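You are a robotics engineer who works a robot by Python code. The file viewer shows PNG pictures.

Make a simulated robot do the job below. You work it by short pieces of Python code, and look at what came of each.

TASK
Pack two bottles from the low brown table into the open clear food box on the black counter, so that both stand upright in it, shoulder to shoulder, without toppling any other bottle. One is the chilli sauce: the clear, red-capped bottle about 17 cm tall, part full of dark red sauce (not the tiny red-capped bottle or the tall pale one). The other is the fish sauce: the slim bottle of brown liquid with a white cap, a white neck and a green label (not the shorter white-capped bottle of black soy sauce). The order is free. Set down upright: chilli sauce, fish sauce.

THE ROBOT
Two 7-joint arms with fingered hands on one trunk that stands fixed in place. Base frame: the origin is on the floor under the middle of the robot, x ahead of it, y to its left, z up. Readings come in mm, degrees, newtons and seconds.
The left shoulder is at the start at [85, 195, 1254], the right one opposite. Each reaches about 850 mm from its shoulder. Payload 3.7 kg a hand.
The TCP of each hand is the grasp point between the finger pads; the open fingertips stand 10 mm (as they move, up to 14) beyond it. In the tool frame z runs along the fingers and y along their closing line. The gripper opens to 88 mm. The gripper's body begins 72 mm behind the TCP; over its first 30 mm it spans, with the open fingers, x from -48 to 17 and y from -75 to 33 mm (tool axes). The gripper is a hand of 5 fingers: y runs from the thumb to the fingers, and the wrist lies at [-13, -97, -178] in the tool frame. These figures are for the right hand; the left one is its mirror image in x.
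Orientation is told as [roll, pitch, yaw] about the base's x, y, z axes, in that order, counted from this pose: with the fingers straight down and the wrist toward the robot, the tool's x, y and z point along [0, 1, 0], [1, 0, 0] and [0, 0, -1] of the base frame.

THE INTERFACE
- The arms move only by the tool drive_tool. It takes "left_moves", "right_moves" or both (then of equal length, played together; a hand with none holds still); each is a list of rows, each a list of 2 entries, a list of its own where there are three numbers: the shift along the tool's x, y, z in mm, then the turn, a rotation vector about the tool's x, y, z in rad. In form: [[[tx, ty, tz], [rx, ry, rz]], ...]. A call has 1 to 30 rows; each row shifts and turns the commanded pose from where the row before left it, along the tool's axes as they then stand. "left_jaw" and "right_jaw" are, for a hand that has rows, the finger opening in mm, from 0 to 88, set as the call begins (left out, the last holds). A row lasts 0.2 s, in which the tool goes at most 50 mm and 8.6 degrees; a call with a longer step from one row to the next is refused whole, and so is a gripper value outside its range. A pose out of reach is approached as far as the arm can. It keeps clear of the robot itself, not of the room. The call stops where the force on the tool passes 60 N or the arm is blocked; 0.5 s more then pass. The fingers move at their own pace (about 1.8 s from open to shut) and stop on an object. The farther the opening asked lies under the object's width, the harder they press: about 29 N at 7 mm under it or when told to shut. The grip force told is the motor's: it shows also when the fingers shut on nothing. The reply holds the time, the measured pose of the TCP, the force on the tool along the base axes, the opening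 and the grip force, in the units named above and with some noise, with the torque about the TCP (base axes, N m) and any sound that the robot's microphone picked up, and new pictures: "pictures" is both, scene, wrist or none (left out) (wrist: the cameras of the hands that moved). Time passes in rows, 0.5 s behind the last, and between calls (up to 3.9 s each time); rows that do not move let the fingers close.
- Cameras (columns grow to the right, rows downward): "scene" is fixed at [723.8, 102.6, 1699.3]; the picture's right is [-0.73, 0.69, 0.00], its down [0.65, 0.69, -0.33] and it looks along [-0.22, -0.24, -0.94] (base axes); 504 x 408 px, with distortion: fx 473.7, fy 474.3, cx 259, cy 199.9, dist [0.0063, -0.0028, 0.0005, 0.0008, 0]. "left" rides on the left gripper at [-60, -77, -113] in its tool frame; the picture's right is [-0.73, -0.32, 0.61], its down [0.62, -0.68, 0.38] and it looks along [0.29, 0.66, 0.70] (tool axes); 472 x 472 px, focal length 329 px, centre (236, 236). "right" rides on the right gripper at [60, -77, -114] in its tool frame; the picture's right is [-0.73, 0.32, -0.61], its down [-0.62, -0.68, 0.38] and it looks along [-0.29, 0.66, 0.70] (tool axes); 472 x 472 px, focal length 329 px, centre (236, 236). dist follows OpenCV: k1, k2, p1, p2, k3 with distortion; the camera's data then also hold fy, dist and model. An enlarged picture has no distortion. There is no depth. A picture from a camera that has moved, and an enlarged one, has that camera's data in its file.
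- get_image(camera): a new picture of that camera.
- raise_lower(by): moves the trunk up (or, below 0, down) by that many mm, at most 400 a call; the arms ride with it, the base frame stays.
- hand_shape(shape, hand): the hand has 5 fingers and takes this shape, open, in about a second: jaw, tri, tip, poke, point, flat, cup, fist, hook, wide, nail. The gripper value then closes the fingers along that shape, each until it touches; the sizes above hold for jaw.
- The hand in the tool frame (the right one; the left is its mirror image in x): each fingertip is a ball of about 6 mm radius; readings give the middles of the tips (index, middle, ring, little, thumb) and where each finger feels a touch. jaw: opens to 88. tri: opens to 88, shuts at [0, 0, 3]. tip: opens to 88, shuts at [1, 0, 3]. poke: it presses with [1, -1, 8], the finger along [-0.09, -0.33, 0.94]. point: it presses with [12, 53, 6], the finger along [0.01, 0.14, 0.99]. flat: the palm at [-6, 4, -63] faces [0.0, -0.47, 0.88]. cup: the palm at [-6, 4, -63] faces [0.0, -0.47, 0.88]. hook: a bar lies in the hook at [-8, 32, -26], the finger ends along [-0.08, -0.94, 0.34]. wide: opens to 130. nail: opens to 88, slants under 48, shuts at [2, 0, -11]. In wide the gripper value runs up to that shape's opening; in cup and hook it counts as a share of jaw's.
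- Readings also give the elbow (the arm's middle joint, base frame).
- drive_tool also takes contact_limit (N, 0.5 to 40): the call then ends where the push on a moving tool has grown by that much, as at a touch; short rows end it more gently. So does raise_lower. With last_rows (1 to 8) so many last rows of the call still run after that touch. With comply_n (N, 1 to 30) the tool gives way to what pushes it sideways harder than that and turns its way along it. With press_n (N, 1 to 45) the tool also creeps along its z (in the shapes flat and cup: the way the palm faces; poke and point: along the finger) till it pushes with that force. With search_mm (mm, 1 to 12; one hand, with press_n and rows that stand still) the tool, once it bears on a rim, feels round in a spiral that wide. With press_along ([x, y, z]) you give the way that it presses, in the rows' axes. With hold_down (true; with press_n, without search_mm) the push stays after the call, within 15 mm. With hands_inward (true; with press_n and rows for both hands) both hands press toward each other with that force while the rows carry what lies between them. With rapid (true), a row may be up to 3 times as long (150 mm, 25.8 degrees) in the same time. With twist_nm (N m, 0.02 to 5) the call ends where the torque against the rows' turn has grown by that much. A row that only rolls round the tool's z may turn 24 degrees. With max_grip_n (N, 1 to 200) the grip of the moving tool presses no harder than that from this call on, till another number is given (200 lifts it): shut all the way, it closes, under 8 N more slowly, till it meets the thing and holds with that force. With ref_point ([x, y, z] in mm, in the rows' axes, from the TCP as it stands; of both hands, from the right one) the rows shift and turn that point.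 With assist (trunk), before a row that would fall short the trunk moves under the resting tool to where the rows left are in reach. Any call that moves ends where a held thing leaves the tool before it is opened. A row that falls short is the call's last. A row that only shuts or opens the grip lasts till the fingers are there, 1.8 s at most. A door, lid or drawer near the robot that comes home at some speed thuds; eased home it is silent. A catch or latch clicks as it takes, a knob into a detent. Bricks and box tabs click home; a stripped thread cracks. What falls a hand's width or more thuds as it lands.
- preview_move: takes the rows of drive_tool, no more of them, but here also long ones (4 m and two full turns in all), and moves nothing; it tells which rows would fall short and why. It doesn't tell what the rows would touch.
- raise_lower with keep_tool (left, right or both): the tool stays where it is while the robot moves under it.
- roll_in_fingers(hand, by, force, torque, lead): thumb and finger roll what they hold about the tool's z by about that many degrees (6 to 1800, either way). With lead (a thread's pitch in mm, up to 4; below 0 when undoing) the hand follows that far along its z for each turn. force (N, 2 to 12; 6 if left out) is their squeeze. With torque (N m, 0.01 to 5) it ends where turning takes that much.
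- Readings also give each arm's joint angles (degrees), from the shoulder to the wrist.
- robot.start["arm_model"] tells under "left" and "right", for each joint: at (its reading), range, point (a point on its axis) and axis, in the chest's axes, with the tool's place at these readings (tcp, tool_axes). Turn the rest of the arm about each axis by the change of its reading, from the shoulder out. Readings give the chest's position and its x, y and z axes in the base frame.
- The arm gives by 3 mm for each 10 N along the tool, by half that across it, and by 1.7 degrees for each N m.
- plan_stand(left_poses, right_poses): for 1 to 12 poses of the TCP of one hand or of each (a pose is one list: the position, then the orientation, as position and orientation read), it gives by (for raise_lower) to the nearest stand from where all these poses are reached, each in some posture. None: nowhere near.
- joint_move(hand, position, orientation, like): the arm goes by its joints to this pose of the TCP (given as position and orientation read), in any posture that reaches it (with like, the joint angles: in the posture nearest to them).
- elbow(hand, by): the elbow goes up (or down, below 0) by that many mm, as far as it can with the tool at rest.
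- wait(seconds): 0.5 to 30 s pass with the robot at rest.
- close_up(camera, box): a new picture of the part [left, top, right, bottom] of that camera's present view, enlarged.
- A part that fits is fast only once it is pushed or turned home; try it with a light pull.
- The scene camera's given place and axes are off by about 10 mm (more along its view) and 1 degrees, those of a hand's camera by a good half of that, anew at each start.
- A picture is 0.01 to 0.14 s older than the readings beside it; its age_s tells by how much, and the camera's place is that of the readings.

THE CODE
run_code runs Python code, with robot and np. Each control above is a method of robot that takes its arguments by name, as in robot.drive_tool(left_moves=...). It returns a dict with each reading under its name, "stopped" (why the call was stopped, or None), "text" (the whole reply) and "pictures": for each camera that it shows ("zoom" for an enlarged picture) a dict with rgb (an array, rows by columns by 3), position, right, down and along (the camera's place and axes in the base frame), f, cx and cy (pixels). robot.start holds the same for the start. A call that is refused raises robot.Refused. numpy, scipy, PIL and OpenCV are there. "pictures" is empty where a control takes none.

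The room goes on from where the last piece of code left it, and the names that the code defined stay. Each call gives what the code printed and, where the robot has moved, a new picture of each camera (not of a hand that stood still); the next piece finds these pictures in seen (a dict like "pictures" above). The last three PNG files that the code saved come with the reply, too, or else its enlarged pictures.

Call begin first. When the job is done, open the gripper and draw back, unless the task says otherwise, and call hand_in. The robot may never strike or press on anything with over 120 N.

Request:
begin()

```text
The code runs in /workdir/runs/start0.
t: 0.0
left_position: [548.5, 114.8, 1067.8]
left_orientation: [0.0, 0.0, 0.0]
left_wrist_force: [1.0, -0.5, -0.5]
left_torque: [-0.02, -0.03, 0.01]
left_gripper_width: 87.4
left_grip_force: 0.1
left_shape: jaw
left_fingertips: [[-4.6, 48.4, 1.4], [8.8, 49.4, 2.5], [23.2, 50.0, 0.3], [35.7, 49.1, -16.1], [-0.1, -50.2, 0.2]]
left_joint angles: [42.1, 9.2, -19.1, 120.0, 9.0, -115.2, 23.5]
left_elbow: [299.1, 238.4, 1004.0]
right_position: [498.4, -332.8, 1086.7]
right_orientation: [0.0, 0.0, 0.0]
right_wrist_force: [-0.2, -0.9, 0.4]
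right_torque: [0.01, 0.02, -0.02]
right_gripper_width: 87.8
right_grip_force: 0.0
right_shape: jaw
right_fingertips: [[5.1, 48.8, 2.4], [-9.0, 50.1, 2.7], [-23.1, 50.1, -0.5], [-36.1, 47.4, -15.8], [-0.1, -49.2, 1.5]]
right_joint angles: [29.1, 43.5, 6.3, 124.6, 45.5, -104.7, 19.7]
right_elbow: [202.8, -425.4, 1045.0]
trunk travel left (down, up): [-272.0, 143.0]
chest position: [65.1, -0.5, 1255.8]
chest axes: [[0.9931, 0.0, -0.1169], [0.0, 1.0, 0.0], [0.1169, 0.0, 0.9931]]
at 0 s; pictures: scene, right, left
```

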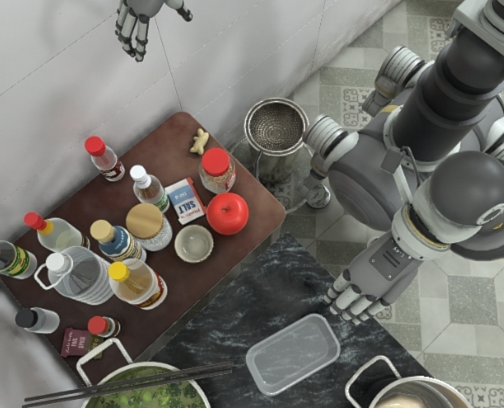

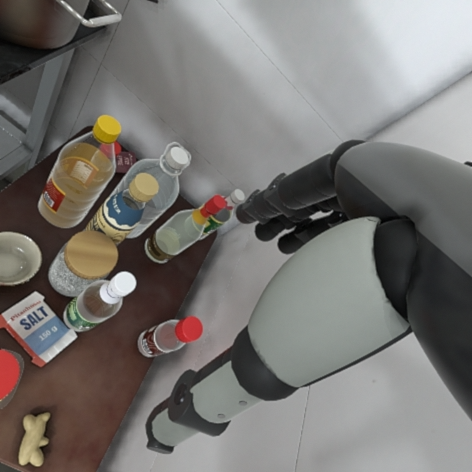

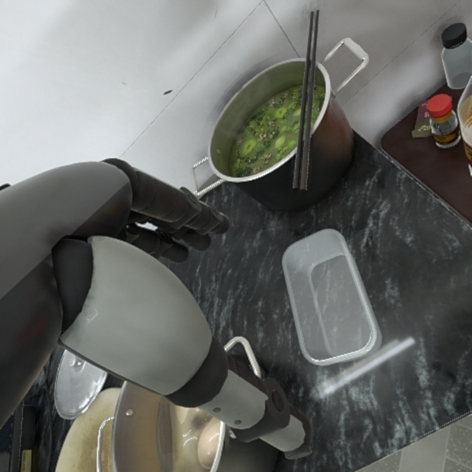

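```python
import json
for k,v in robot.start.items():
    if k not in ('pictures','text'): print(k, v)
for c,p in robot.start['pictures'].items():
    print(c, {k:v for k,v in p.items() if k!='rgb'})
z1=robot.close_up(camera='scene', box=[0,90,260,380])
z2=robot.close_up(camera='right', box=[0,90,280,380])
z3=robot.close_up(camera='scene', box=[220,290,370,408])
print(z1['text'])
```

```text
stopped None
t 0.0
left_position [548.5, 114.8, 1067.8]
left_orientation [0.0, 0.0, 0.0]
left_wrist_force [1.0, -0.5, -0.5]
left_torque [-0.02, -0.03, 0.01]
left_gripper_width 87.4
left_grip_force 0.1
left_shape jaw
left_fingertips [[-4.6, 48.4, 1.4], [8.8, 49.4, 2.5], [23.2, 50.0, 0.3], [35.7, 49.1, -16.1], [-0.1, -50.2, 0.2]]
left_joint angles [42.1, 9.2, -19.1, 120.0, 9.0, -115.2, 23.5]
left_elbow [299.1, 238.4, 1004.0]
right_position [498.4, -332.8, 1086.7]
right_orientation [0.0, 0.0, 0.0]
right_wrist_force [-0.2, -0.9, 0.4]
right_torque [0.01, 0.02, -0.02]
right_gripper_width 87.8
right_grip_force 0.0
right_shape jaw
right_fingertips [[5.1, 48.8, 2.4], [-9.0, 50.1, 2.7], [-23.1, 50.1, -0.5], [-36.1, 47.4, -15.8], [-0.1, -49.2, 1.5]]
right_joint angles [29.1, 43.5, 6.3, 124.6, 45.5, -104.7, 19.7]
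right_elbow [202.8, -425.4, 1045.0]
trunk travel left (down, up) [-272.0, 143.0]
chest position [65.1, -0.5, 1255.8]
chest axes [[0.9931, 0.0, -0.1169], [0.0, 1.0, 0.0], [0.1169, 0.0, 0.9931]]
arm_model {'left': {'at': [42.09, 9.22, -19.14, 120.02, 9.03, -115.16, 23.46], 'range': [[-66.0, 170.0], [-23.0, 147.0], [-147.0, 147.0], [2.0, 144.0], [-164.0, 164.0], [-115.0, 115.0], [-172.0, 172.0]], 'point': [[20.0, 125.0, 0.0], [20.0, 195.0, 0.0], [86.1, 211.0, -73.1], [262.3, 238.6, -225.9], [320.7, 202.5, -149.4], [384.7, 127.2, 34.6], [422.7, 127.2, -5.2]], 'axis': [[0.0, -1.0, 0.0], [0.7421, 0.0, 0.6703], [-0.6617, -0.1602, 0.7325], [-0.1418, -0.9325, -0.3321], [-0.3065, 0.3604, -0.881], [-0.2878, -0.9173, -0.2751], [-0.691, -0.0001, 0.7229]], 'slides': [False, False, False, False, False, False, False], 'tcp': [501.7, 114.6, -130.7], 'tool_axes': [[0.0, 1.0, 0.0001], [0.9932, 0.0, 0.1168], [0.1168, 0.0001, -0.9932]]}, 'right': {'at': [29.11, 43.51, 6.34, 124.63, 45.5, -104.69, 19.66], 'range': [[-66.0, 170.0], [-23.0, 147.0], [-147.0, 147.0], [2.0, 144.0], [-164.0, 164.0], [-115.0, 115.0], [-172.0, 172.0]], 'point': [[20.0, -125.0, 0.0], [20.0, -195.0, 0.0], [55.2, -263.7, -63.3], [162.4, -426.5, -194.4], [232.8, -412.9, -120.8], [333.8, -344.9, 49.0], [371.8, -344.9, 9.2]], 'axis': [[0.0, -1.0, 0.0], [-0.8737, 0.0, -0.4865], [0.3529, -0.6884, -0.6337], [-0.4294, -0.7209, 0.5441], [0.4835, 0.3253, 0.8126], [0.2432, -0.9417, 0.2323], [0.6908, 0.0, -0.723]], 'slides': [False, False, False, False, False, False, False], 'tcp': [450.8, -332.3, -116.3], 'tool_axes': [[0.0001, 1.0, 0.0001], [0.9932, -0.0001, 0.1166], [0.1166, 0.0001, -0.9932]]}}
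scene {'position': array([ 723.8,  102.6, 1699.3]), 'right': array([-0.7283,  0.6853,  0.    ]), 'down': array([ 0.6475,  0.6881, -0.3277]), 'along': array([-0.2245, -0.2386, -0.9448]), 'f': 473.7, 'cx': 259.0, 'cy': 199.9, 'fy': 474.3, 'dist': array([ 0.0063, -0.0028,  0.0005,  0.0008,  0.    ]), 'model': 'radial', 'age_s': 0.127}
right {'position': array([ 420. , -272.9, 1202.2]), 'right': array([ 0.3233, -0.7251,  0.608 ]), 'down': array([-0.6795, -0.6251, -0.3841]), 'along': array([ 0.6587, -0.2889, -0.6948]), 'f': 329.2, 'cx': 236.0, 'cy': 236.0, 'age_s': 0.135}
left {'position': array([ 469.9,   54.5, 1182. ]), 'right': array([-0.3229, -0.7272, -0.6058]), 'down': array([-0.681 ,  0.623 , -0.3848]), 'along': array([ 0.6573,  0.2883, -0.6963]), 'f': 329.2, 'cx': 236.0, 'cy': 236.0, 'age_s': 0.129}
1.41 times; it has an f, cx and cy of its own
at 0 s; pictures: 002_zoom.png, 003_zoom.png, 004_zoom.png
```

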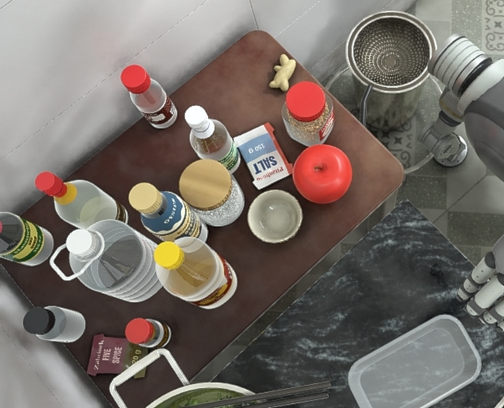

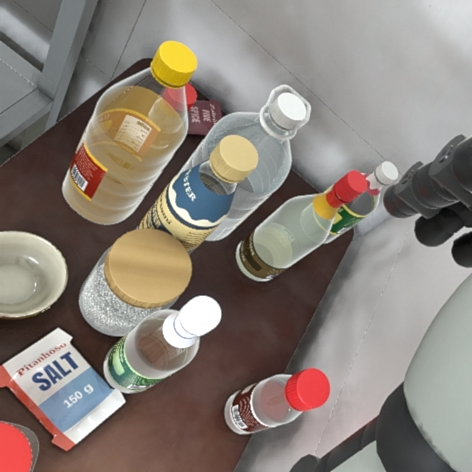

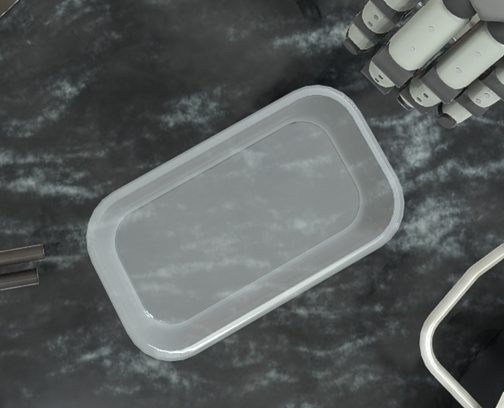

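```python
z1=robot.close_up(camera='right', box=[50,250,220,380])
z2=robot.close_up(camera='right', box=[140,170,260,290])
z3=robot.close_up(camera='scene', box=[70,125,190,225])
```

```text
at 0 s; pictures: 005_zoom.png, 006_zoom.png, 007_zoom.png
```

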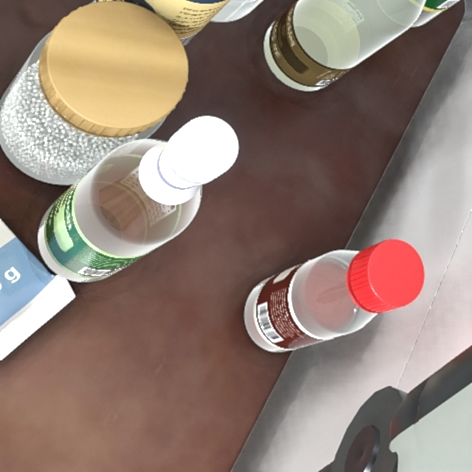

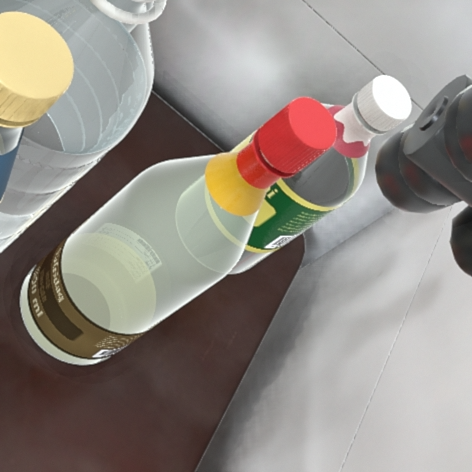

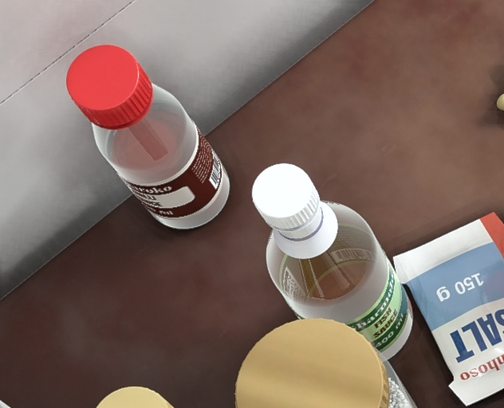

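```python
import cv2
from scipy.spatial.transform import Rotation as Rot
from PIL import Image
np.set_printoptions(precision=1,suppress=True)
def ray(p,u,v):
    x=(u-p['cx'])/p['f']; y=(v-p['cy'])/p.get('fy',p['f'])
    if p.get('dist') is not None and np.any(p['dist']):
        K=np.array([[p['f'],0,p['cx']],[0,p.get('fy',p['f']),p['cy']],[0,0,1]])
        x,y=cv2.undistortPoints(np.array([[[u,v]]],float),K,np.array(p['dist'],float))[0,0]
    d=np.array(p['along'])+x*np.array(p['right'])+y*np.array(p['down'])
    return np.array(p['position'],float), d/np.linalg.norm(d)
def tri(*obs):
    A=np.zeros((3,3));b=np.zeros(3);rs=[ray(*o) for o in obs]
    for o,d in rs:
        M=np.eye(3)-np.outer(d,d);A+=M;b+=M@o
    X=np.linalg.solve(A,b)
    return X,[round(float(np.linalg.norm(np.cross(X-o,d))),1) for o,d in rs]
def onz(p,u,v,z):
    o,d=ray(p,u,v);return o+d*(z-o[2])/d[2]
def proj(p,X):
    d=np.array(X,float)-p['position']
    z=d@p['along']
    return np.array([p['cx']+p['f']*(d@p['right'])/z,p['cy']+p.get('fy',p['f'])*(d@p['down'])/z])
S0=robot.start['pictures']
zR=z1['pictures']['zoom'];zS=z3['pictures']['zoom'];zR2=z2['pictures']['zoom']
print('chilli cap',tri((zR,394,273),(zS,103,76)))
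print('fish cap',tri((zR,207,145),(zS,282,191)))
print('jar lid',tri((zR,116,64),(S0['scene'],144,220)))
print('chilli base',tri((zR,278,316),(zS,192,192)))
print('fish base',tri((zR,90,235),(zS,365,315)))
print('yellow cap',tri((S0['right'],108,125),(S0['scene'],118,271)))
print('oyster cap',tri((S0['right'],145,184),(S0['scene'],101,229)))
print('pale cap',tri((S0['right'],218,202),(S0['scene'],31,219)))
print('water cap',tri((S0['right'],178,155),(S0['scene'],55,262)))
print('tiny cap',tri((S0['left'],439,103),(S0['scene'],96,324)))
print('ginger',tri((S0['right'],33,437),(S0['scene'],200,141)))
print('table corner',tri((zR2,303,238),(S0['scene'],-10,255)))
print('box corners')
for a,b in [((290,252),(263,392)),((333,232),(246,357)),((378,343),(320,316)),((312,360),(341,349))]:
    print(tri((S0['left'],*a),(S0['scene'],*b)))
z4=robot.close_up(camera='left', box=[255,215,415,375])
z5=robot.close_up(camera='scene', box=[220,290,370,408])
```

```text
chilli cap (array([ 667.9, -495.5,  703.6]), [15.2, 15.2])
fish cap (array([ 640. , -345.8,  759.8]), [14.5, 14.5])
jar lid (array([ 692.9, -287. ,  669.9]), [15.9, 15.9])
chilli base (array([ 665.9, -492. ,  541. ]), [14.4, 14.4])
fish base (array([ 636.7, -344. ,  561.7]), [14.5, 14.5])
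yellow cap (array([ 794.9, -185.4,  820.1]), [13.8, 13.8])
oyster cap (array([ 770.8, -279.4,  799.9]), [14.7, 14.7])
pale cap (array([ 864. , -398.8,  783.4]), [14.2, 14.2])
water cap (array([ 876.1, -289.2,  794.3]), [14.7, 14.7])
tiny cap (array([ 931.4, -207.3,  606.3]), [2.4, 2.4])
ginger (array([ 451.4, -388. ,  591.7]), [14.7, 14.7])
table corner (array([1020.2, -507.9,  556.3]), [24.4, 24.4])
box corners
(array([748.8, 146.1, 786.4]), [5.3, 5.3])
(array([731.6,  80.8, 783.9]), [4.2, 4.2])
(array([580.2, 119.4, 780.4]), [0.9, 0.9])
(array([596.5, 187.4, 805.9]), [3.6, 3.6])
at 0 s; pictures: 008_zoom.png, 009_zoom.png
```

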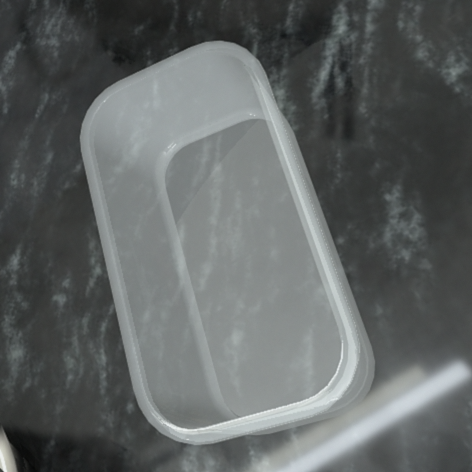

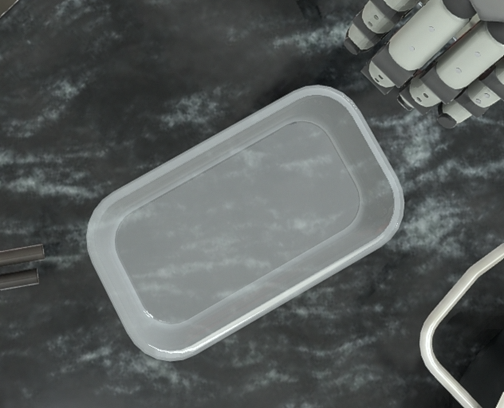

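```python
R0=np.array([[0,1,0],[1,0,0],[0,0,-1]],float).T
def Rof(o): return Rot.from_euler('xyz',o,degrees=True).as_matrix()@R0
def oof(R): return Rot.from_matrix(R@R0.T).as_euler('xyz',degrees=True)
last=dict(robot.start)
def upd(r):
    for k,v in r.items():
        if k not in('pictures',): last[k]=v
    return r
def pose(h): return np.array(last[h+'_position'],float),Rof(last[h+'_orientation'])
def rows_to(p0,Ra,p1,Rb,step=30,astep=6,nmin=1):
    rv=Rot.from_matrix(Ra.T@Rb).as_rotvec()
    n=max(nmin,int(np.ceil(np.linalg.norm(p1-p0)/step)),int(np.ceil(np.degrees(np.linalg.norm(rv))/astep)))
    rows=[];R=Ra.copy();d=(p1-p0)/n;dR=Rot.from_rotvec(rv/n).as_matrix()
    for i in range(n):
        rows.append([(R.T@d).tolist(),(rv/n).tolist()]);R=R@dR
    return rows
def show(h,r=None):
    r=r or last
    print('t',r['t'],'stopped',r.get('stopped'),h,r[h+'_position'],r[h+'_orientation'],'F',r[h+'_wrist_force'],'T',r[h+'_torque'],'w',r[h+'_gripper_width'],'g',r[h+'_grip_force'],'elb',r[h+'_elbow'],'q',r[h+'_joint angles'])
def prev(h,p,o,**k):
    p0,Ra=pose(h);rows=rows_to(p0,Ra,np.array(p,float),Rof(o),**k)
    r=robot.preview_move(**{h+'_moves':rows});print(r['text']);return r
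def go(h,p,o,step=30,astep=6,nmin=1,**k):
    p0,Ra=pose(h);rows=rows_to(p0,Ra,np.array(p,float),Rof(o),step,astep,nmin)
    assert len(rows)<=30,len(rows)
    r=upd(robot.drive_tool(**{h+'_moves':rows},**k));show(h,r);return r
for o in ([0,0,0],[0,0,-30],[0,0,30],[0,-20,0]):
    print(o,robot.plan_stand(right_poses=[[668,-495,690]+o,[640,-345,745]+o,[640,-345,1050]+o,[700,125,930]+o,[630,140,880]+o])['text'])
```

```text
[0, 0, 0] by: -200.0
[0, 0, -30] by: -200.0
[0, 0, 30] by: -200.0
[0, -20, 0] by: -200.0
at 0 s; pictures: scene
```

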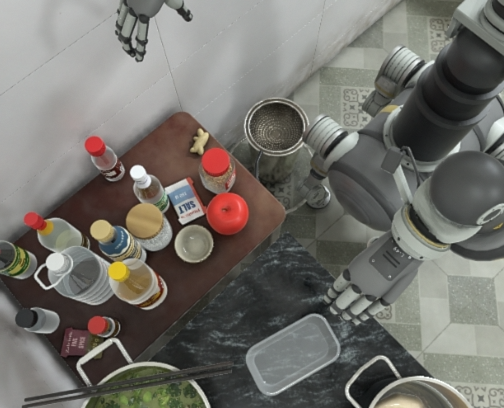

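```python
sc=S0['scene']
for uv in [(400,3),(330,62),(228,150)]: print('wall/floor',onz(sc,*uv,0))
for uv in [(182,112),(285,215),(0,275),(80,380),(100,175)]: print('table',onz(sc,*uv,540))
for uv in [(286,233),(430,380),(155,358)]: print('counter',onz(sc,*uv,720))
print('pot handle',tri((S0['left'],240,340),(sc,378,357)))
print('pot2 handle',tri((S0['left'],347,40),(sc,115,339)))
print('chopstick tip',tri((S0['left'],295,188),(sc,232,370)))
VR=[dict(S0['right'],tp=robot.start['right_position'],to=robot.start['right_orientation'])]
VL=[dict(S0['left'],tp=robot.start['left_position'],to=robot.start['left_orientation'])]
def snap(h,L):
    upd(robot.wait(seconds=0.5))
    r=robot.get_image(camera=h)
    p=dict(r['pictures'][h],tp=last[h+'_position'],to=last[h+'_orientation']);L.append(p);return p
prev('right',[500,-200,1060],[0,0,-20])
prev('left',[480,330,1180],[0,0,-40])
```

```text
wall/floor [-766.2 -570.4   -0. ]
wall/floor [-319.7 -569.4    0. ]
wall/floor [ 266.5 -561.7    0. ]
table [ 427.3 -523.7  540. ]
table [ 427.8 -114.8  540. ]
table [1044.6 -484.1  540. ]
table [1044.7 -153.9  540. ]
table [ 706.3 -528.3  540. ]
counter [500.3 -50.8 720. ]
counter [502.6 348.7 720. ]
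counter [864. -46. 720.]
pot handle (array([592.3, 206.3, 941.7]), [13.6, 13.6])
pot2 handle (array([866.8, -83.5, 902.7]), [1.6, 1.6])
chopstick tip (array([761.8,  80.4, 869.6]), [2.2, 2.2])
every row is in reach
right fingertips at the last pose, as now bent (base frame): [[548.0, -212.0, 1059.0], [545.0, -225.0, 1058.0], [540.0, -238.0, 1061.0], [534.0, -250.0, 1077.0], [454.0, -183.0, 1061.0]]
every row is in reach
left fingertips at the last pose, as now bent (base frame): [[514.0, 294.0, 1178.0], [524.0, 304.0, 1177.0], [533.0, 315.0, 1180.0], [539.0, 326.0, 1196.0], [441.0, 362.0, 1179.0]]
at 0 s; pictures: scene
```

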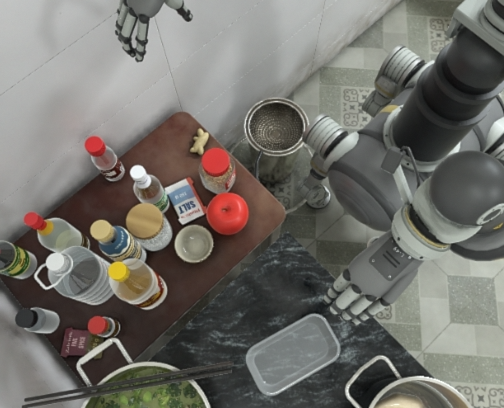

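```python
go('left',[480,330,1180],[0,0,-40]);snap('left',VL)
go('right',[500,-200,1060],[0,0,-20]);snap('right',VR)
```

```text
t 2.3 stopped None left [479.4, 332.2, 1179.6] [0.0, -0.1, -40.0] F [0.4, 0.4, 0.1] T [0.0, -0.01, 0.0] w 87.4 g 0.1 elb [208.8, 486.9, 1140.3] q [43.9, 60.7, -0.1, 113.5, 86.7, -98.5, -7.4]
t 4.3 stopped None right [500.3, -198.3, 1062.1] [0.1, 0.0, -20.0] F [0.6, 0.2, 0.3] T [-0.03, -0.03, -0.01] w 87.8 g 0.1 elb [275.4, -415.0, 1087.3] q [50.7, 44.3, -38.5, 130.9, 33.4, -112.8, 68.6]
at 5 s; pictures: scene, right, left
```

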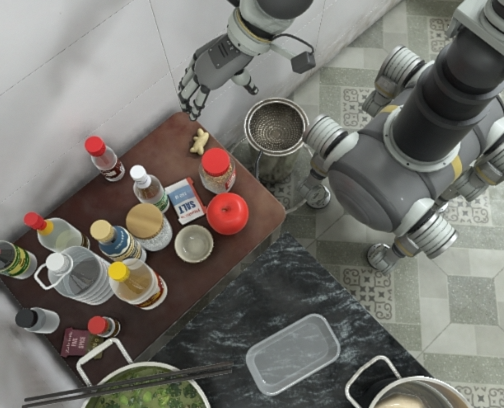

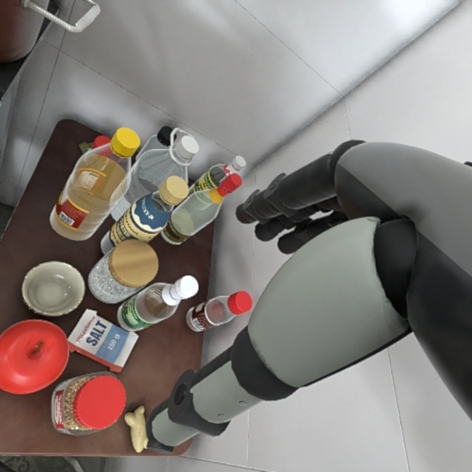

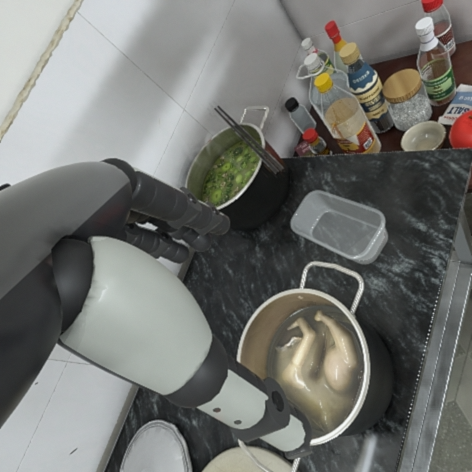

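```python
ZR=[];ZL=[]
def zoom(h,box,L=None,name=None):
    r=robot.close_up(camera=h,box=[int(b) for b in box]);p=dict(r['pictures']['zoom'])
    if h!='scene': p.update(tp=last[h+'_position'],to=last[h+'_orientation'])
    if L is not None:L.append(p)
    return p
def zoomat(h,view,X,half,L=None):
    u,v=proj(view,X);W,H=(504,408) if h=='scene' else (472,472)
    u=np.clip(u,half,W-half);v=np.clip(v,half,H-half)
    return zoom(h,[u-half,v-half,u+half,v+half],L)
zoom('right',[110,230,270,390],ZR)
zoom('left',[275,170,405,300],ZL)
zoom('left',[300,0,472,172],ZL)
```

```text
at 5 s; pictures: 025_zoom.png, 026_zoom.png, 027_zoom.png
```

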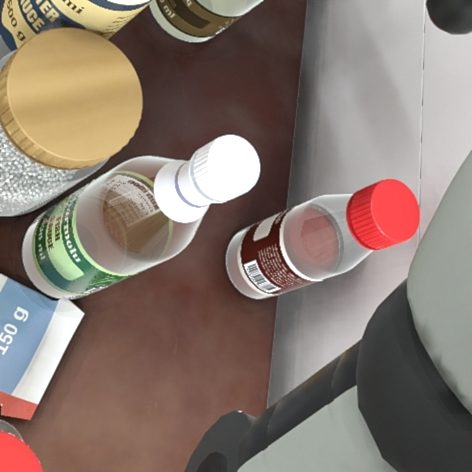

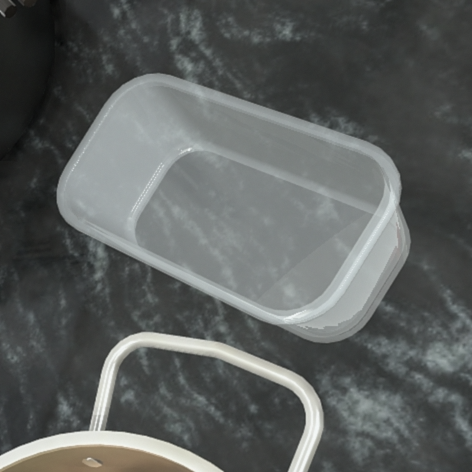

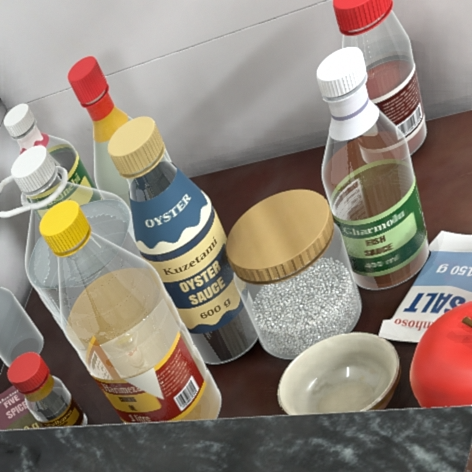

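```python
prev('right',[600,20,1060],[0,0,20])
go('right',[600,20,1060],[0,0,20]);v=snap('right',VR)
zoomat('right',v,[665,133,760],100,ZR)
```

```text
every row is in reach
right fingertips at the last pose, as now bent (base frame): [[645.0, 41.0, 1058.0], [651.0, 28.0, 1057.0], [655.0, 15.0, 1060.0], [658.0, 2.0, 1076.0], [554.0, 2.0, 1058.0]]
t 7.0 stopped None right [599.8, 20.0, 1058.0] [-0.3, -0.4, 19.9] F [-0.2, 0.1, -0.4] T [-0.01, 0.01, 0.0] w 87.8 g 0.0 elb [380.8, -276.1, 1119.2] q [69.5, 18.7, -58.1, 99.1, 38.9, -87.6, 42.4]
at 7 s; pictures: scene, right, 032_zoom.png
```

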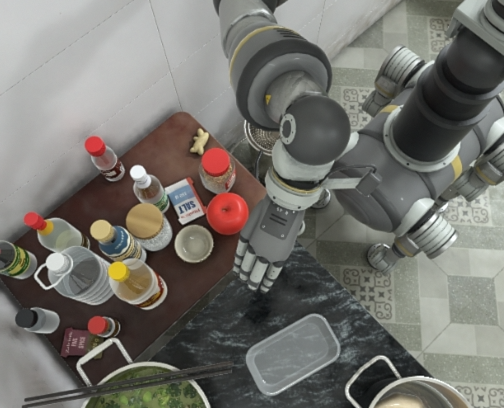

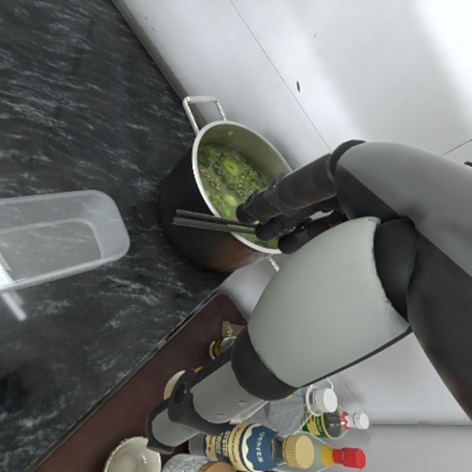

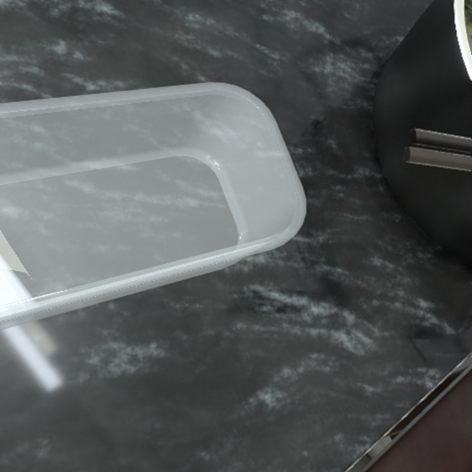

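```python
go('right',[490,40,1030],[0,0,20]);v=snap('right',VR)
zoomat('right',v,[665,133,760],100,ZR)
prev('right',[520,-90,1010],[0,0,55])
go('right',[520,-90,1010],[0,0,55]);v=snap('right',VR)
zoomat('right',v,[665,133,760],100,ZR)
```

```text
t 8.7 stopped None right [489.9, 38.4, 1033.0] [0.1, 0.5, 19.7] F [-0.1, 0.0, 0.2] T [0.0, 0.01, 0.02] w 87.9 g 0.0 elb [360.0, -282.4, 1086.1] q [62.7, 20.2, -62.5, 119.6, 33.6, -98.0, 56.1]
every row is in reach
right fingertips at the last pose, as now bent (base frame): [[545.0, -46.0, 1007.0], [557.0, -53.0, 1006.0], [568.0, -61.0, 1009.0], [578.0, -70.0, 1025.0], [492.0, -130.0, 1008.0]]
t 10.8 stopped None right [519.7, -90.5, 1007.3] [0.0, -0.4, 55.4] F [-0.3, -0.1, 0.3] T [0.0, -0.01, 0.02] w 87.9 g 0.0 elb [293.0, -416.9, 1117.5] q [59.4, 45.7, -55.3, 114.6, 67.2, -68.0, 2.9]
at 11 s; pictures: scene, right, 037_zoom.png, 042_zoom.png
```

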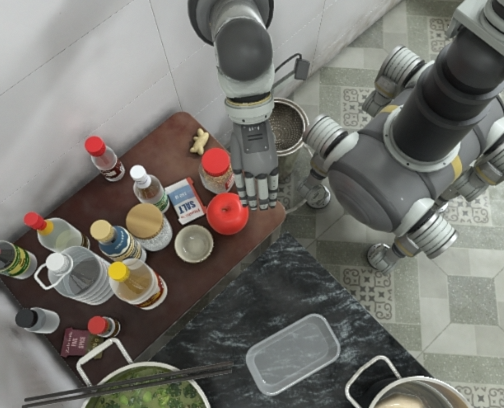

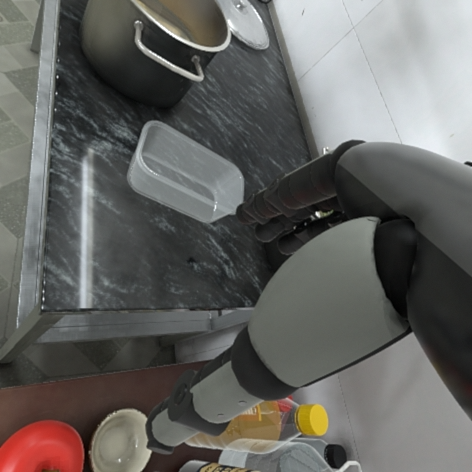

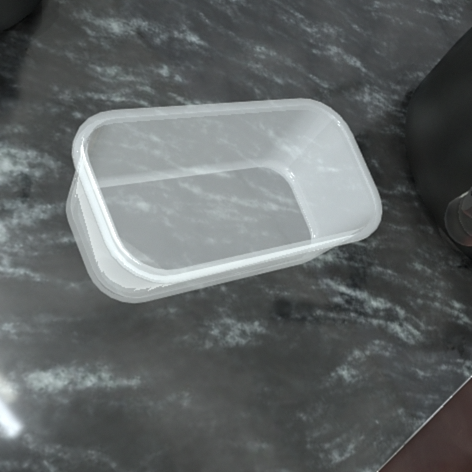

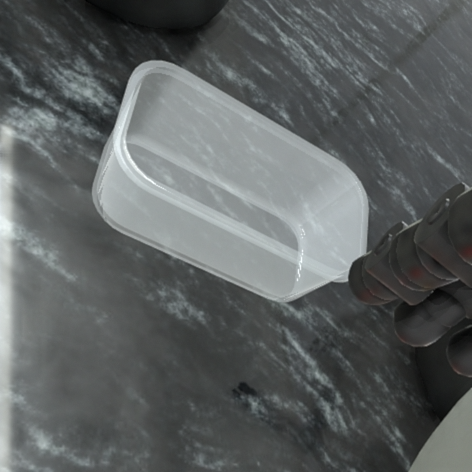

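```python
from scipy.optimize import least_squares
zS2=zoom('scene',[170,230,400,408])
def warp(p,z,x0=480,x1=900,y0=-70,y1=330,s=1.0):
    xs=np.arange(x0,x1,s);ys=np.arange(y0,y1,s)
    X,Y=np.meshgrid(xs,ys)
    D=np.stack([X,Y,np.full_like(X,z)],-1)-p['position']
    zz=D@p['along'];u=p['cx']+p['f']*(D@p['right'])/zz;v=p['cy']+p.get('fy',p['f'])*(D@p['down'])/zz
    return cv2.remap(np.ascontiguousarray(p['rgb']),u.astype(np.float32),v.astype(np.float32),cv2.INTER_CUBIC)
views=[('s',zS2),('r',VR[2]),('r',VR[3]),('r',VR[4]),('r',ZR[1]),('r',ZR[2]),('r',ZR[3]),('l',VL[0]),('l',VL[1]),('l',ZL[0]),('l',dict(z4['pictures']['zoom'],tp=VL[0]['tp'],to=VL[0]['to']))]
W=[warp(p,720.,480.,900.,-70.,330.) for c,p in views]
mos=np.vstack([np.hstack(W[0:4]),np.hstack(W[4:8]),np.hstack(W[8:11]+[W[0]*0])])
Image.fromarray(mos).save('mos.png')
```

```text
at 11 s; pictures: mos.png
```

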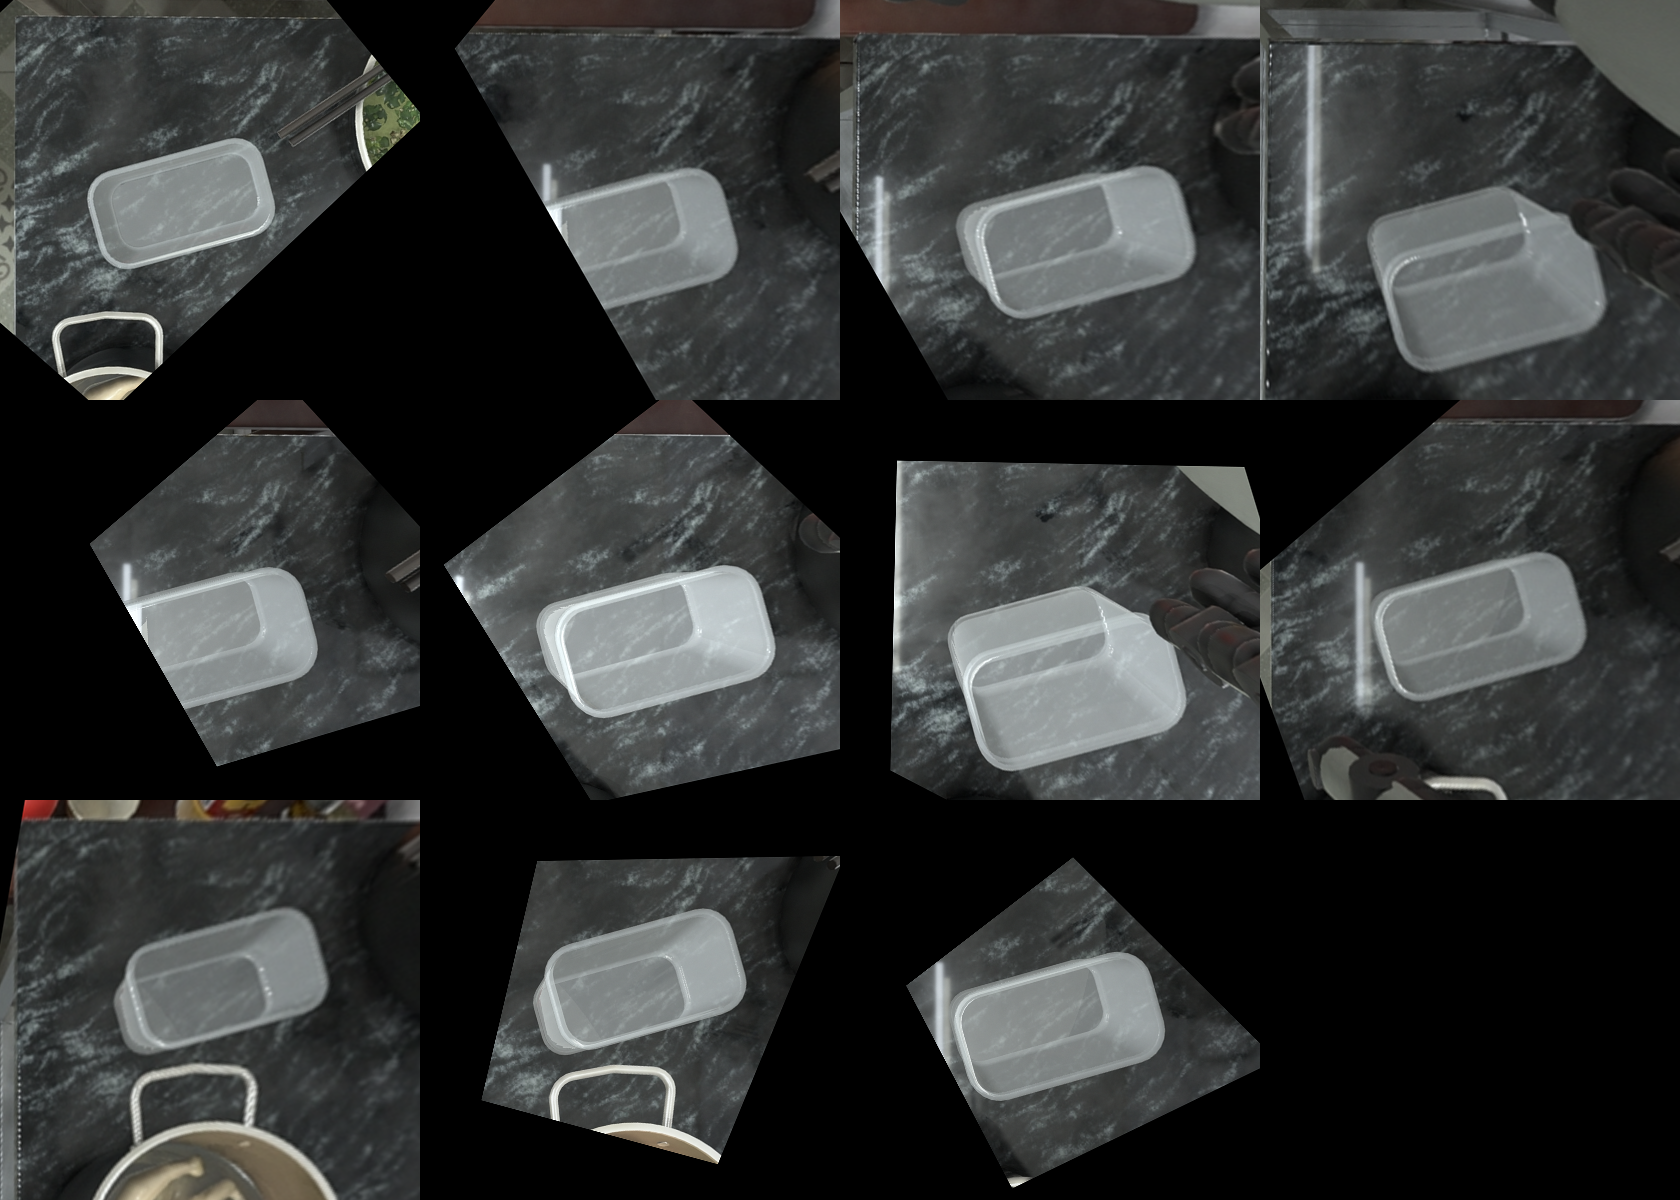

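```python
def hp(im):
    g=cv2.cvtColor(im,cv2.COLOR_RGB2GRAY).astype(np.float32)
    return cv2.GaussianBlur(g,(0,0),1.2)-cv2.GaussianBlur(g,(0,0),7)
H=[hp(w) for w in W]
mask=np.zeros((400,420),np.uint8);mask[35:300,35:340]=1
cv2.fillPoly(mask,[np.array([[70,165],[270,115],[300,230],[105,290]])],0)
mask[40:165,255:]=0
tracks=[]
h=15
for cy in range(45,300,18):
  for cx in range(45,340,18):
    if not mask[cy-8:cy+8,cx-8:cx+8].all(): continue
    if (W[0][cy-h-5:cy+h+5,cx-h-5:cx+h+5].sum(-1)==0).any(): continue
    T=H[0][cy-h:cy+h+1,cx-h:cx+h+1]
    if T.std()<3: continue
    tr=[(views[0][0],views[0][1],proj(views[0][1],[480+cx,-70+cy,720]))]
    for i in range(1,len(W)):
        r=32
        y0=max(0,cy-h-r);x0=max(0,cx-h-r)
        S=H[i][y0:cy+h+r+1,x0:cx+h+r+1]
        m=cv2.matchTemplate(S,T,cv2.TM_CCOEFF_NORMED);_,mx,_,(a,b)=cv2.minMaxLoc(m)
        if mx>0.78 and 0<a<m.shape[1]-1 and 0<b<m.shape[0]-1:
            da=0.5*(m[b,a-1]-m[b,a+1])/(m[b,a-1]-2*m[b,a]+m[b,a+1]);db=0.5*(m[b-1,a]-m[b+1,a])/(m[b-1,a]-2*m[b,a]+m[b+1,a])
            tr.append((views[i][0],views[i][1],proj(views[i][1],[480+x0+a+da+h,-70+y0+b+db+h,720])))
    if len(tr)>=4: tracks.append(tr)
print(len(tracks),sum(len(t) for t in tracks))
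zR.update(tp=VR[0]['tp'],to=VR[0]['to']);zR2.update(tp=VR[0]['tp'],to=VR[0]['to'])
man={'chilli':[('r',zR,(394,273)),('s',zS,(103,76)),('r',ZR[0],(392,209))],
'fish':[('r',zR,(207,145)),('s',zS,(282,191)),('r',ZR[0],(233,165)),('l',ZL[1],(340,63))],
'jar':[('r',zR,(116,60)),('r',ZR[0],(76,91)),('l',ZL[1],(281,229))],
'yellow':[('r',VR[0],(108,124.5)),('s',sc,(117.5,270.5)),('r',VR[1],(127.5,138)),('l',ZL[1],(64,217))],
'oyster':[('r',VR[0],(145,184)),('s',sc,(100.5,229)),('r',VR[1],(177,186)),('l',ZL[1],(133,135))],
'pale':[('r',zR2,(313,123)),('s',sc,(30,218)),('l',ZL[1],(83,68))]}
def corr(c,p,x):
    i={'s':0,'r':6,'l':12}[c];t=x[i:i+3];dR=Rot.from_rotvec(x[i+3:i+6]*1e-3).as_matrix()
    q=dict(p)
    if c!='s':
        R=Rof(p['to']);t=R@t;dR=R@dR@R.T
    q['position']=np.array(p['position'])+t
    for k in('right','down','along'):q[k]=dR@np.array(p[k])
    return q
def solve(tracks,man,x0=None):
    def res(x,ret=False):
        cache={}
        def C(c,p):
            if id(p) not in cache: cache[id(p)]=corr(c,p,x)
            return cache[id(p)]
        out=[];pts={}
        zc=x[18]
        for t in tracks:
            P=np.array([onz(C(c,p),*uv,zc) for c,p,uv in t]);out+=list(((P-P.mean(0))[:,:2]/1.5/2).ravel())
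        for k,t in man.items():
            obs=[(C(c,p),*uv) for c,p,uv in t];X,e=tri(*obs);pts[k]=(X,e)
            for o in obs:
                a,d=ray(*o);out+=list(np.cross(X-a,d)/1.0)
        sig=np.array([10,10,14,12,12,12]+[4,4,4,7,7,7]*2)
        out+=list(x[:18]/sig)
        return pts if ret else np.array(out)
    x0=np.r_[np.zeros(18),720.] if x0 is None else x0
    s=least_squares(res,x0,loss='soft_l1',diff_step=None,x_scale=5.)
    return s,res(s.x,True)
s,pts=solve(tracks,man);XC=s.x
print(XC.reshape(-1)[:18].reshape(3,6),XC[18],np.sqrt(np.mean(s.fun**2)),np.median(np.abs(s.fun)))
print('sd',np.sqrt(np.diag(np.linalg.inv(s.jac.T@s.jac))))
for k,v in pts.items():print(k,v)
```

```text
71 509
[[-21.1   1.2  13.2   1.  -16.6 -16.4]
 [ -3.2  13.5 -28.2   7.  -10.2  33.5]
 [ 10.9   2.9   7.3 -52.8 -12.3  21.1]] 788.395796002168 3.1355846755777823 1.111229659171812
sd [12.8  5.8 10.8  6.3 13.7  3.4  3.4  3.3 10.5  7.9  7.1  4.5  3.   1.6
 10.1  5.   6.2  2.8 10.8]
chilli (array([ 658.6, -494. ,  738. ]), [1.4, 1.4, 1.8])
fish (array([ 635.6, -347.6,  790.5]), [1.3, 0.6, 2.1, 1.2])
jar (array([ 689.2, -290.9,  701. ]), [1.5, 1.1, 0.4])
yellow (array([ 790. , -195.4,  849.2]), [2.7, 1.9, 1.4, 2.9])
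oyster (array([ 764.6, -286. ,  831.7]), [0.3, 0.7, 0.5, 0.4])
pale (array([ 849.5, -404.3,  824.9]), [1.2, 1.6, 1.5])
at 11 s; pictures: none, as the robot has not moved
```

```python
vid={id(p):i for i,(c,p) in enumerate(views)}
for i in range(1,len(views)):
    D=[]
    for t in tracks:
        for c,p,uv in t[1:]:
            if vid[id(p)]==i:
                a=onz(t[0][1],*t[0][2],720);D.append(np.r_[a[:2],(onz(p,*uv,720)-a)[:2]])
    D=np.array(D)
    if len(D): 
        A=np.c_[np.ones(len(D)),D[:,:2]-[660,60]];co=np.linalg.lstsq(A,D[:,2:],rcond=None)[0];e=np.linalg.norm(A@co-D[:,2:],axis=1)
        print(i,views[i][0],len(D),np.median(D[:,2:],0),'lin',co[1:].ravel()*1000,'res',np.percentile(e,[50,90,100]))
for c,p in views[1:]:
    R=Rof(p['to']);print(c,R.T@(p['position']-np.array(p['tp'])),R.T@p['along']*1000,p['f'],p['cx'],p['cy'])
```

```text
1 r 46 [-1.5 18.9] lin [ 58.3  74.2  89.2 -61.7] res [ 4.7 22.2 31.3]
2 r 58 [ 7.5 20.4] lin [48.9  5.1  0.6 48.9] res [0.3 0.6 0.8]
3 r 24 [ 2.  29.1] lin [51.3  8.7 -3.4 50.5] res [0.4 0.8 1.2]
4 r 46 [-0.1 10.9] lin [-25.  154.2  36.6  50.8] res [14.  32.5 42.5]
5 r 46 [ 9.9 19.3] lin [  43.7  177.3 -128.7  141.1] res [13.1 29.4 49.6]
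6 r 22 [ 3.1 28.9] lin [  76.6  -30.6 -207.3 1137.6] res [16.8 20.8 25.5]
7 l 57 [0.2 8.9] lin [ 43.8 111.   19.8 153.7] res [ 4.6 19.  29. ]
8 l 62 [4.4 2.1] lin [ 4.5  0.1  3.5 12.9] res [ 0.4  0.9 27. ]
9 l 39 [ -5.1 -11.4] lin [-18.1  90.6 -73.9  91.8] res [21.2 29.4 41.5]
10 l 38 [-2.9  2.3] lin [-21.6  43.8 -76.2  85.9] res [21.5 30.2 34.3]
r [  59.7  -76.6 -114.7] [-289.1  654.8  698.3] 329.2 236.0 236.0
r [  58.6  -77.2 -113. ] [-288.4  657.6  696. ] 329.2 236.0 236.0
r [  61.3  -76.5 -115.2] [-289.   657.4  695.9] 329.2 236.0 236.0
r [  59.7  -76.6 -114.7] [-289.1  654.8  698.3] 776.8 557.0 191.2
r [  58.6  -77.2 -113. ] [-288.4  657.6  696. ] 776.8 446.0 273.8
r [  61.3  -76.5 -115.2] [-289.   657.4  695.9] 776.8 349.3 332.8
l [ -60.3  -78.6 -114.2] [288.3 657.3 696.3] 329.2 236.0 236.0
l [ -59.9  -77.3 -112. ] [292.2 657.7 694.3] 329.2 236.0 236.0
l [ -59.8  -77.2 -112.1] [291.3 656.5 695.7] 1195.1 -141.6 239.6
l [ -60.3  -78.6 -114.2] [288.3 657.3 696.3] 971.1 -56.1 61.9
at 11 s; pictures: none, as the robot has not moved
```

```python
good=set()
for i in range(1,len(views)):
    D=[];ids=[]
    for ti,t in enumerate(tracks):
        for c,p,uv in t[1:]:
            if vid[id(p)]==i:
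                a=onz(t[0][1],*t[0][2],720);D.append(np.r_[a[:2],onz(p,*uv,720)[:2]]);ids.append(ti)
    D=np.array(D,np.float32)
    M,inl=cv2.estimateAffine2D(D[:,:2].copy(),D[:,2:].copy(),ransacReprojThreshold=1.5)
    print(i,inl.sum(),len(D),(M[:,:2]-np.eye(2)).ravel()*1000)
    if np.abs(M[:,:2]-np.eye(2)).max()<0.1 and inl.sum()>8:
        good|={(ti,i) for ti,k in zip(ids,inl.ravel()) if k}
tracks2=[[t[0]]+[o for o in t[1:] if (ti,vid[id(o[1])]) in good] for ti,t in enumerate(tracks)]
tracks2=[t for t in tracks2 if len(t)>=3]
s,pts=solve(tracks2,man);XC=s.x
print(XC[:18].reshape(3,6),XC[18],np.sqrt(np.mean(s.fun**2)),np.median(np.abs(s.fun)))
print('sd',np.sqrt(np.diag(np.linalg.inv(s.jac.T@s.jac))))
for k,v in pts.items():print(k,v)
```

```text
1 33 46 [41.5  2.3  6.1 43. ]
2 58 58 [48.9  0.6  5.1 48.9]
3 24 24 [51.3 -3.4  8.7 50.5]
4 18 46 [44.2  5.3 -0.5 37.8]
5 26 46 [51.2  6.8  4.2 49.2]
6 17 22 [51.7 17.4 10.3 35.6]
7 47 57 [33.9  8.7 -8.7 34. ]
8 61 62 [10.3  5.8 -4.2 11.2]
9 8 39 [ 9.7  8.3 -8.9  6.8]
10 8 38 [26.2 13.7 -6.5 38.2]
[[ -6.5  -4.4  -5.9  10.8  -0.6 -16. ]
 [ -6.3   8.    0.9   3.3 -11.3  17.7]
 [  3.4   2.2  -0.5 -14.5  -5.1   5.3]] 756.949348304394 0.27376530553693995 0.09470316367439106
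sd [7.3 5.6 4.2 6.  7.7 2.8 3.4 2.5 3.2 6.  7.  4.  2.4 1.5 3.2 3.8 4.7 2.2
 3.5]
chilli (array([ 658.2, -492.7,  710.6]), [1.0, 0.6, 1.2])
fish (array([ 634.4, -348.3,  759.9]), [0.8, 0.9, 1.5, 0.6])
jar (array([ 688.5, -290.9,  666.5]), [1.9, 0.9, 2.1])
yellow (array([ 790.4, -193.4,  818.2]), [0.9, 1.3, 0.7, 1.4])
oyster (array([ 765.3, -285.1,  800.2]), [1.1, 0.6, 0.0, 0.6])
pale (array([ 852.5, -403.4,  791. ]), [0.0, 0.3, 0.3])
at 11 s; pictures: none, as the robot has not moved
```

```python
CC=lambda c,p:corr(c,p,XC)
z5p=z5['pictures']['zoom']
bv=[CC('s',z5p),CC('r',ZR[2]),CC('r',ZR[3]),CC('l',ZL[0]),CC('l',views[10][1])]
def rr(cx,cy,z,a,b,r,th,n=12):
    P=[]
    for k,(sx,sy) in enumerate([(1,1),(-1,1),(-1,-1),(1,-1)]):
        for t in np.linspace(0,np.pi/2,n)+k*np.pi/2:
            P.append([sx*(a-r)+r*np.cos(t),sy*(b-r)+r*np.sin(t)])
    P=np.array(P);c,s_=np.cos(np.radians(th)),np.sin(np.radians(th))
    return np.c_[cx+c*P[:,0]-s_*P[:,1],cy+s_*P[:,0]+c*P[:,1],np.full(len(P),z)]
rim=[[(87,235),(110,292),(135,350),(180,360),(290,301),(390,240),(403,205),(380,150),(352,100),(315,85),(200,142),(105,196)],
[(73,150),(100,112),(200,103),(305,98),(340,115),(363,165),(381,215),(365,240)],
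[(150,60),(130,78),(250,106),(340,156),(368,200)],
[(150,73),(112,97),(85,143),(57,195),(75,228),(170,276),(270,111),(370,143),(400,182)],
[(215,41),(160,61),(100,94),(81,140),(105,270),(135,410),(180,442),(255,60)]]
def sd(P,cx,cy,a,b,r,th):
    c,s_=np.cos(np.radians(th)),np.sin(np.radians(th));d=P[:,:2]-[cx,cy]
    q=np.abs(np.c_[c*d[:,0]+s_*d[:,1],-s_*d[:,0]+c*d[:,1]])-[a-r,b-r]
    return np.linalg.norm(np.maximum(q,0),axis=1)+np.minimum(q.max(1),0)-r
def f(x,pts_):
    P=np.array([onz(p,*uv,x[2]) for p,L in zip(bv,pts_) for uv in L]);return sd(P,x[0],x[1],*x[3:])
sr=least_squares(f,[660,130,810,85,50,20,-15],args=(rim,),loss='soft_l1');print('rim',sr.x,np.abs(sr.fun).max())
flo=[[(115,240),(128,212),(210,166),(295,122),(325,135),(345,180),(359,215),(345,238),(170,323),(140,305)],
[(200,175),(275,167),(295,190),(308,225)],[],[(135,215),(160,168),(190,149),(270,176)],[(165,175),(190,143),(255,119),(190,290)]]
sf=least_squares(f,[660,130,760,70,35,15,-15],args=(flo,),loss='soft_l1');print('floor',sf.x,np.abs(sf.fun).max())
ims=[]
for p in bv:
    im=np.ascontiguousarray(p['rgb']).copy()
    for x,col in((sr.x,(255,0,0)),(sf.x,(0,255,0))):
        cv2.polylines(im,[np.array([proj(p,X) for X in rr(*x)]).round().astype(np.int32)],True,col,1)
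    ims.append(cv2.copyMakeBorder(im,0,472-im.shape[0],0,504-im.shape[1],0))
Image.fromarray(np.vstack([np.hstack(ims[:3]),np.hstack(ims[3:]+[ims[0]*0])])).save('box.png')
print('chop tip',tri((CC('l',VL[0]),295,188),(CC('s',sc),232,370),(CC('r',VR[2]),174,221)))
print('chop tip2',tri((CC('l',VL[0]),305,189),(CC('s',sc),232,363),(CC('r',VR[2]),176,213)))
print('pot handle',tri((CC('l',VL[1]),312,265),(CC('s',sc),381,358),(CC('r',VR[4]),199,79)))
```

```text
rim [662.  136.8 815.   80.8  45.6  25.3 -16.2] 4.322789677385426
floor [663.2 136.5 758.1  67.4  32.   17.4 -17.6] 3.2136668188358612
chop tip (array([754.8,  79.6, 882.8]), [4.4, 3.0, 6.5])
chop tip2 (array([747.3,  75.8, 890.1]), [5.1, 0.8, 5.5])
pot handle (array([606.5, 227.4, 901.7]), [19.5, 34.3, 30.7])
at 11 s; pictures: box.png
```

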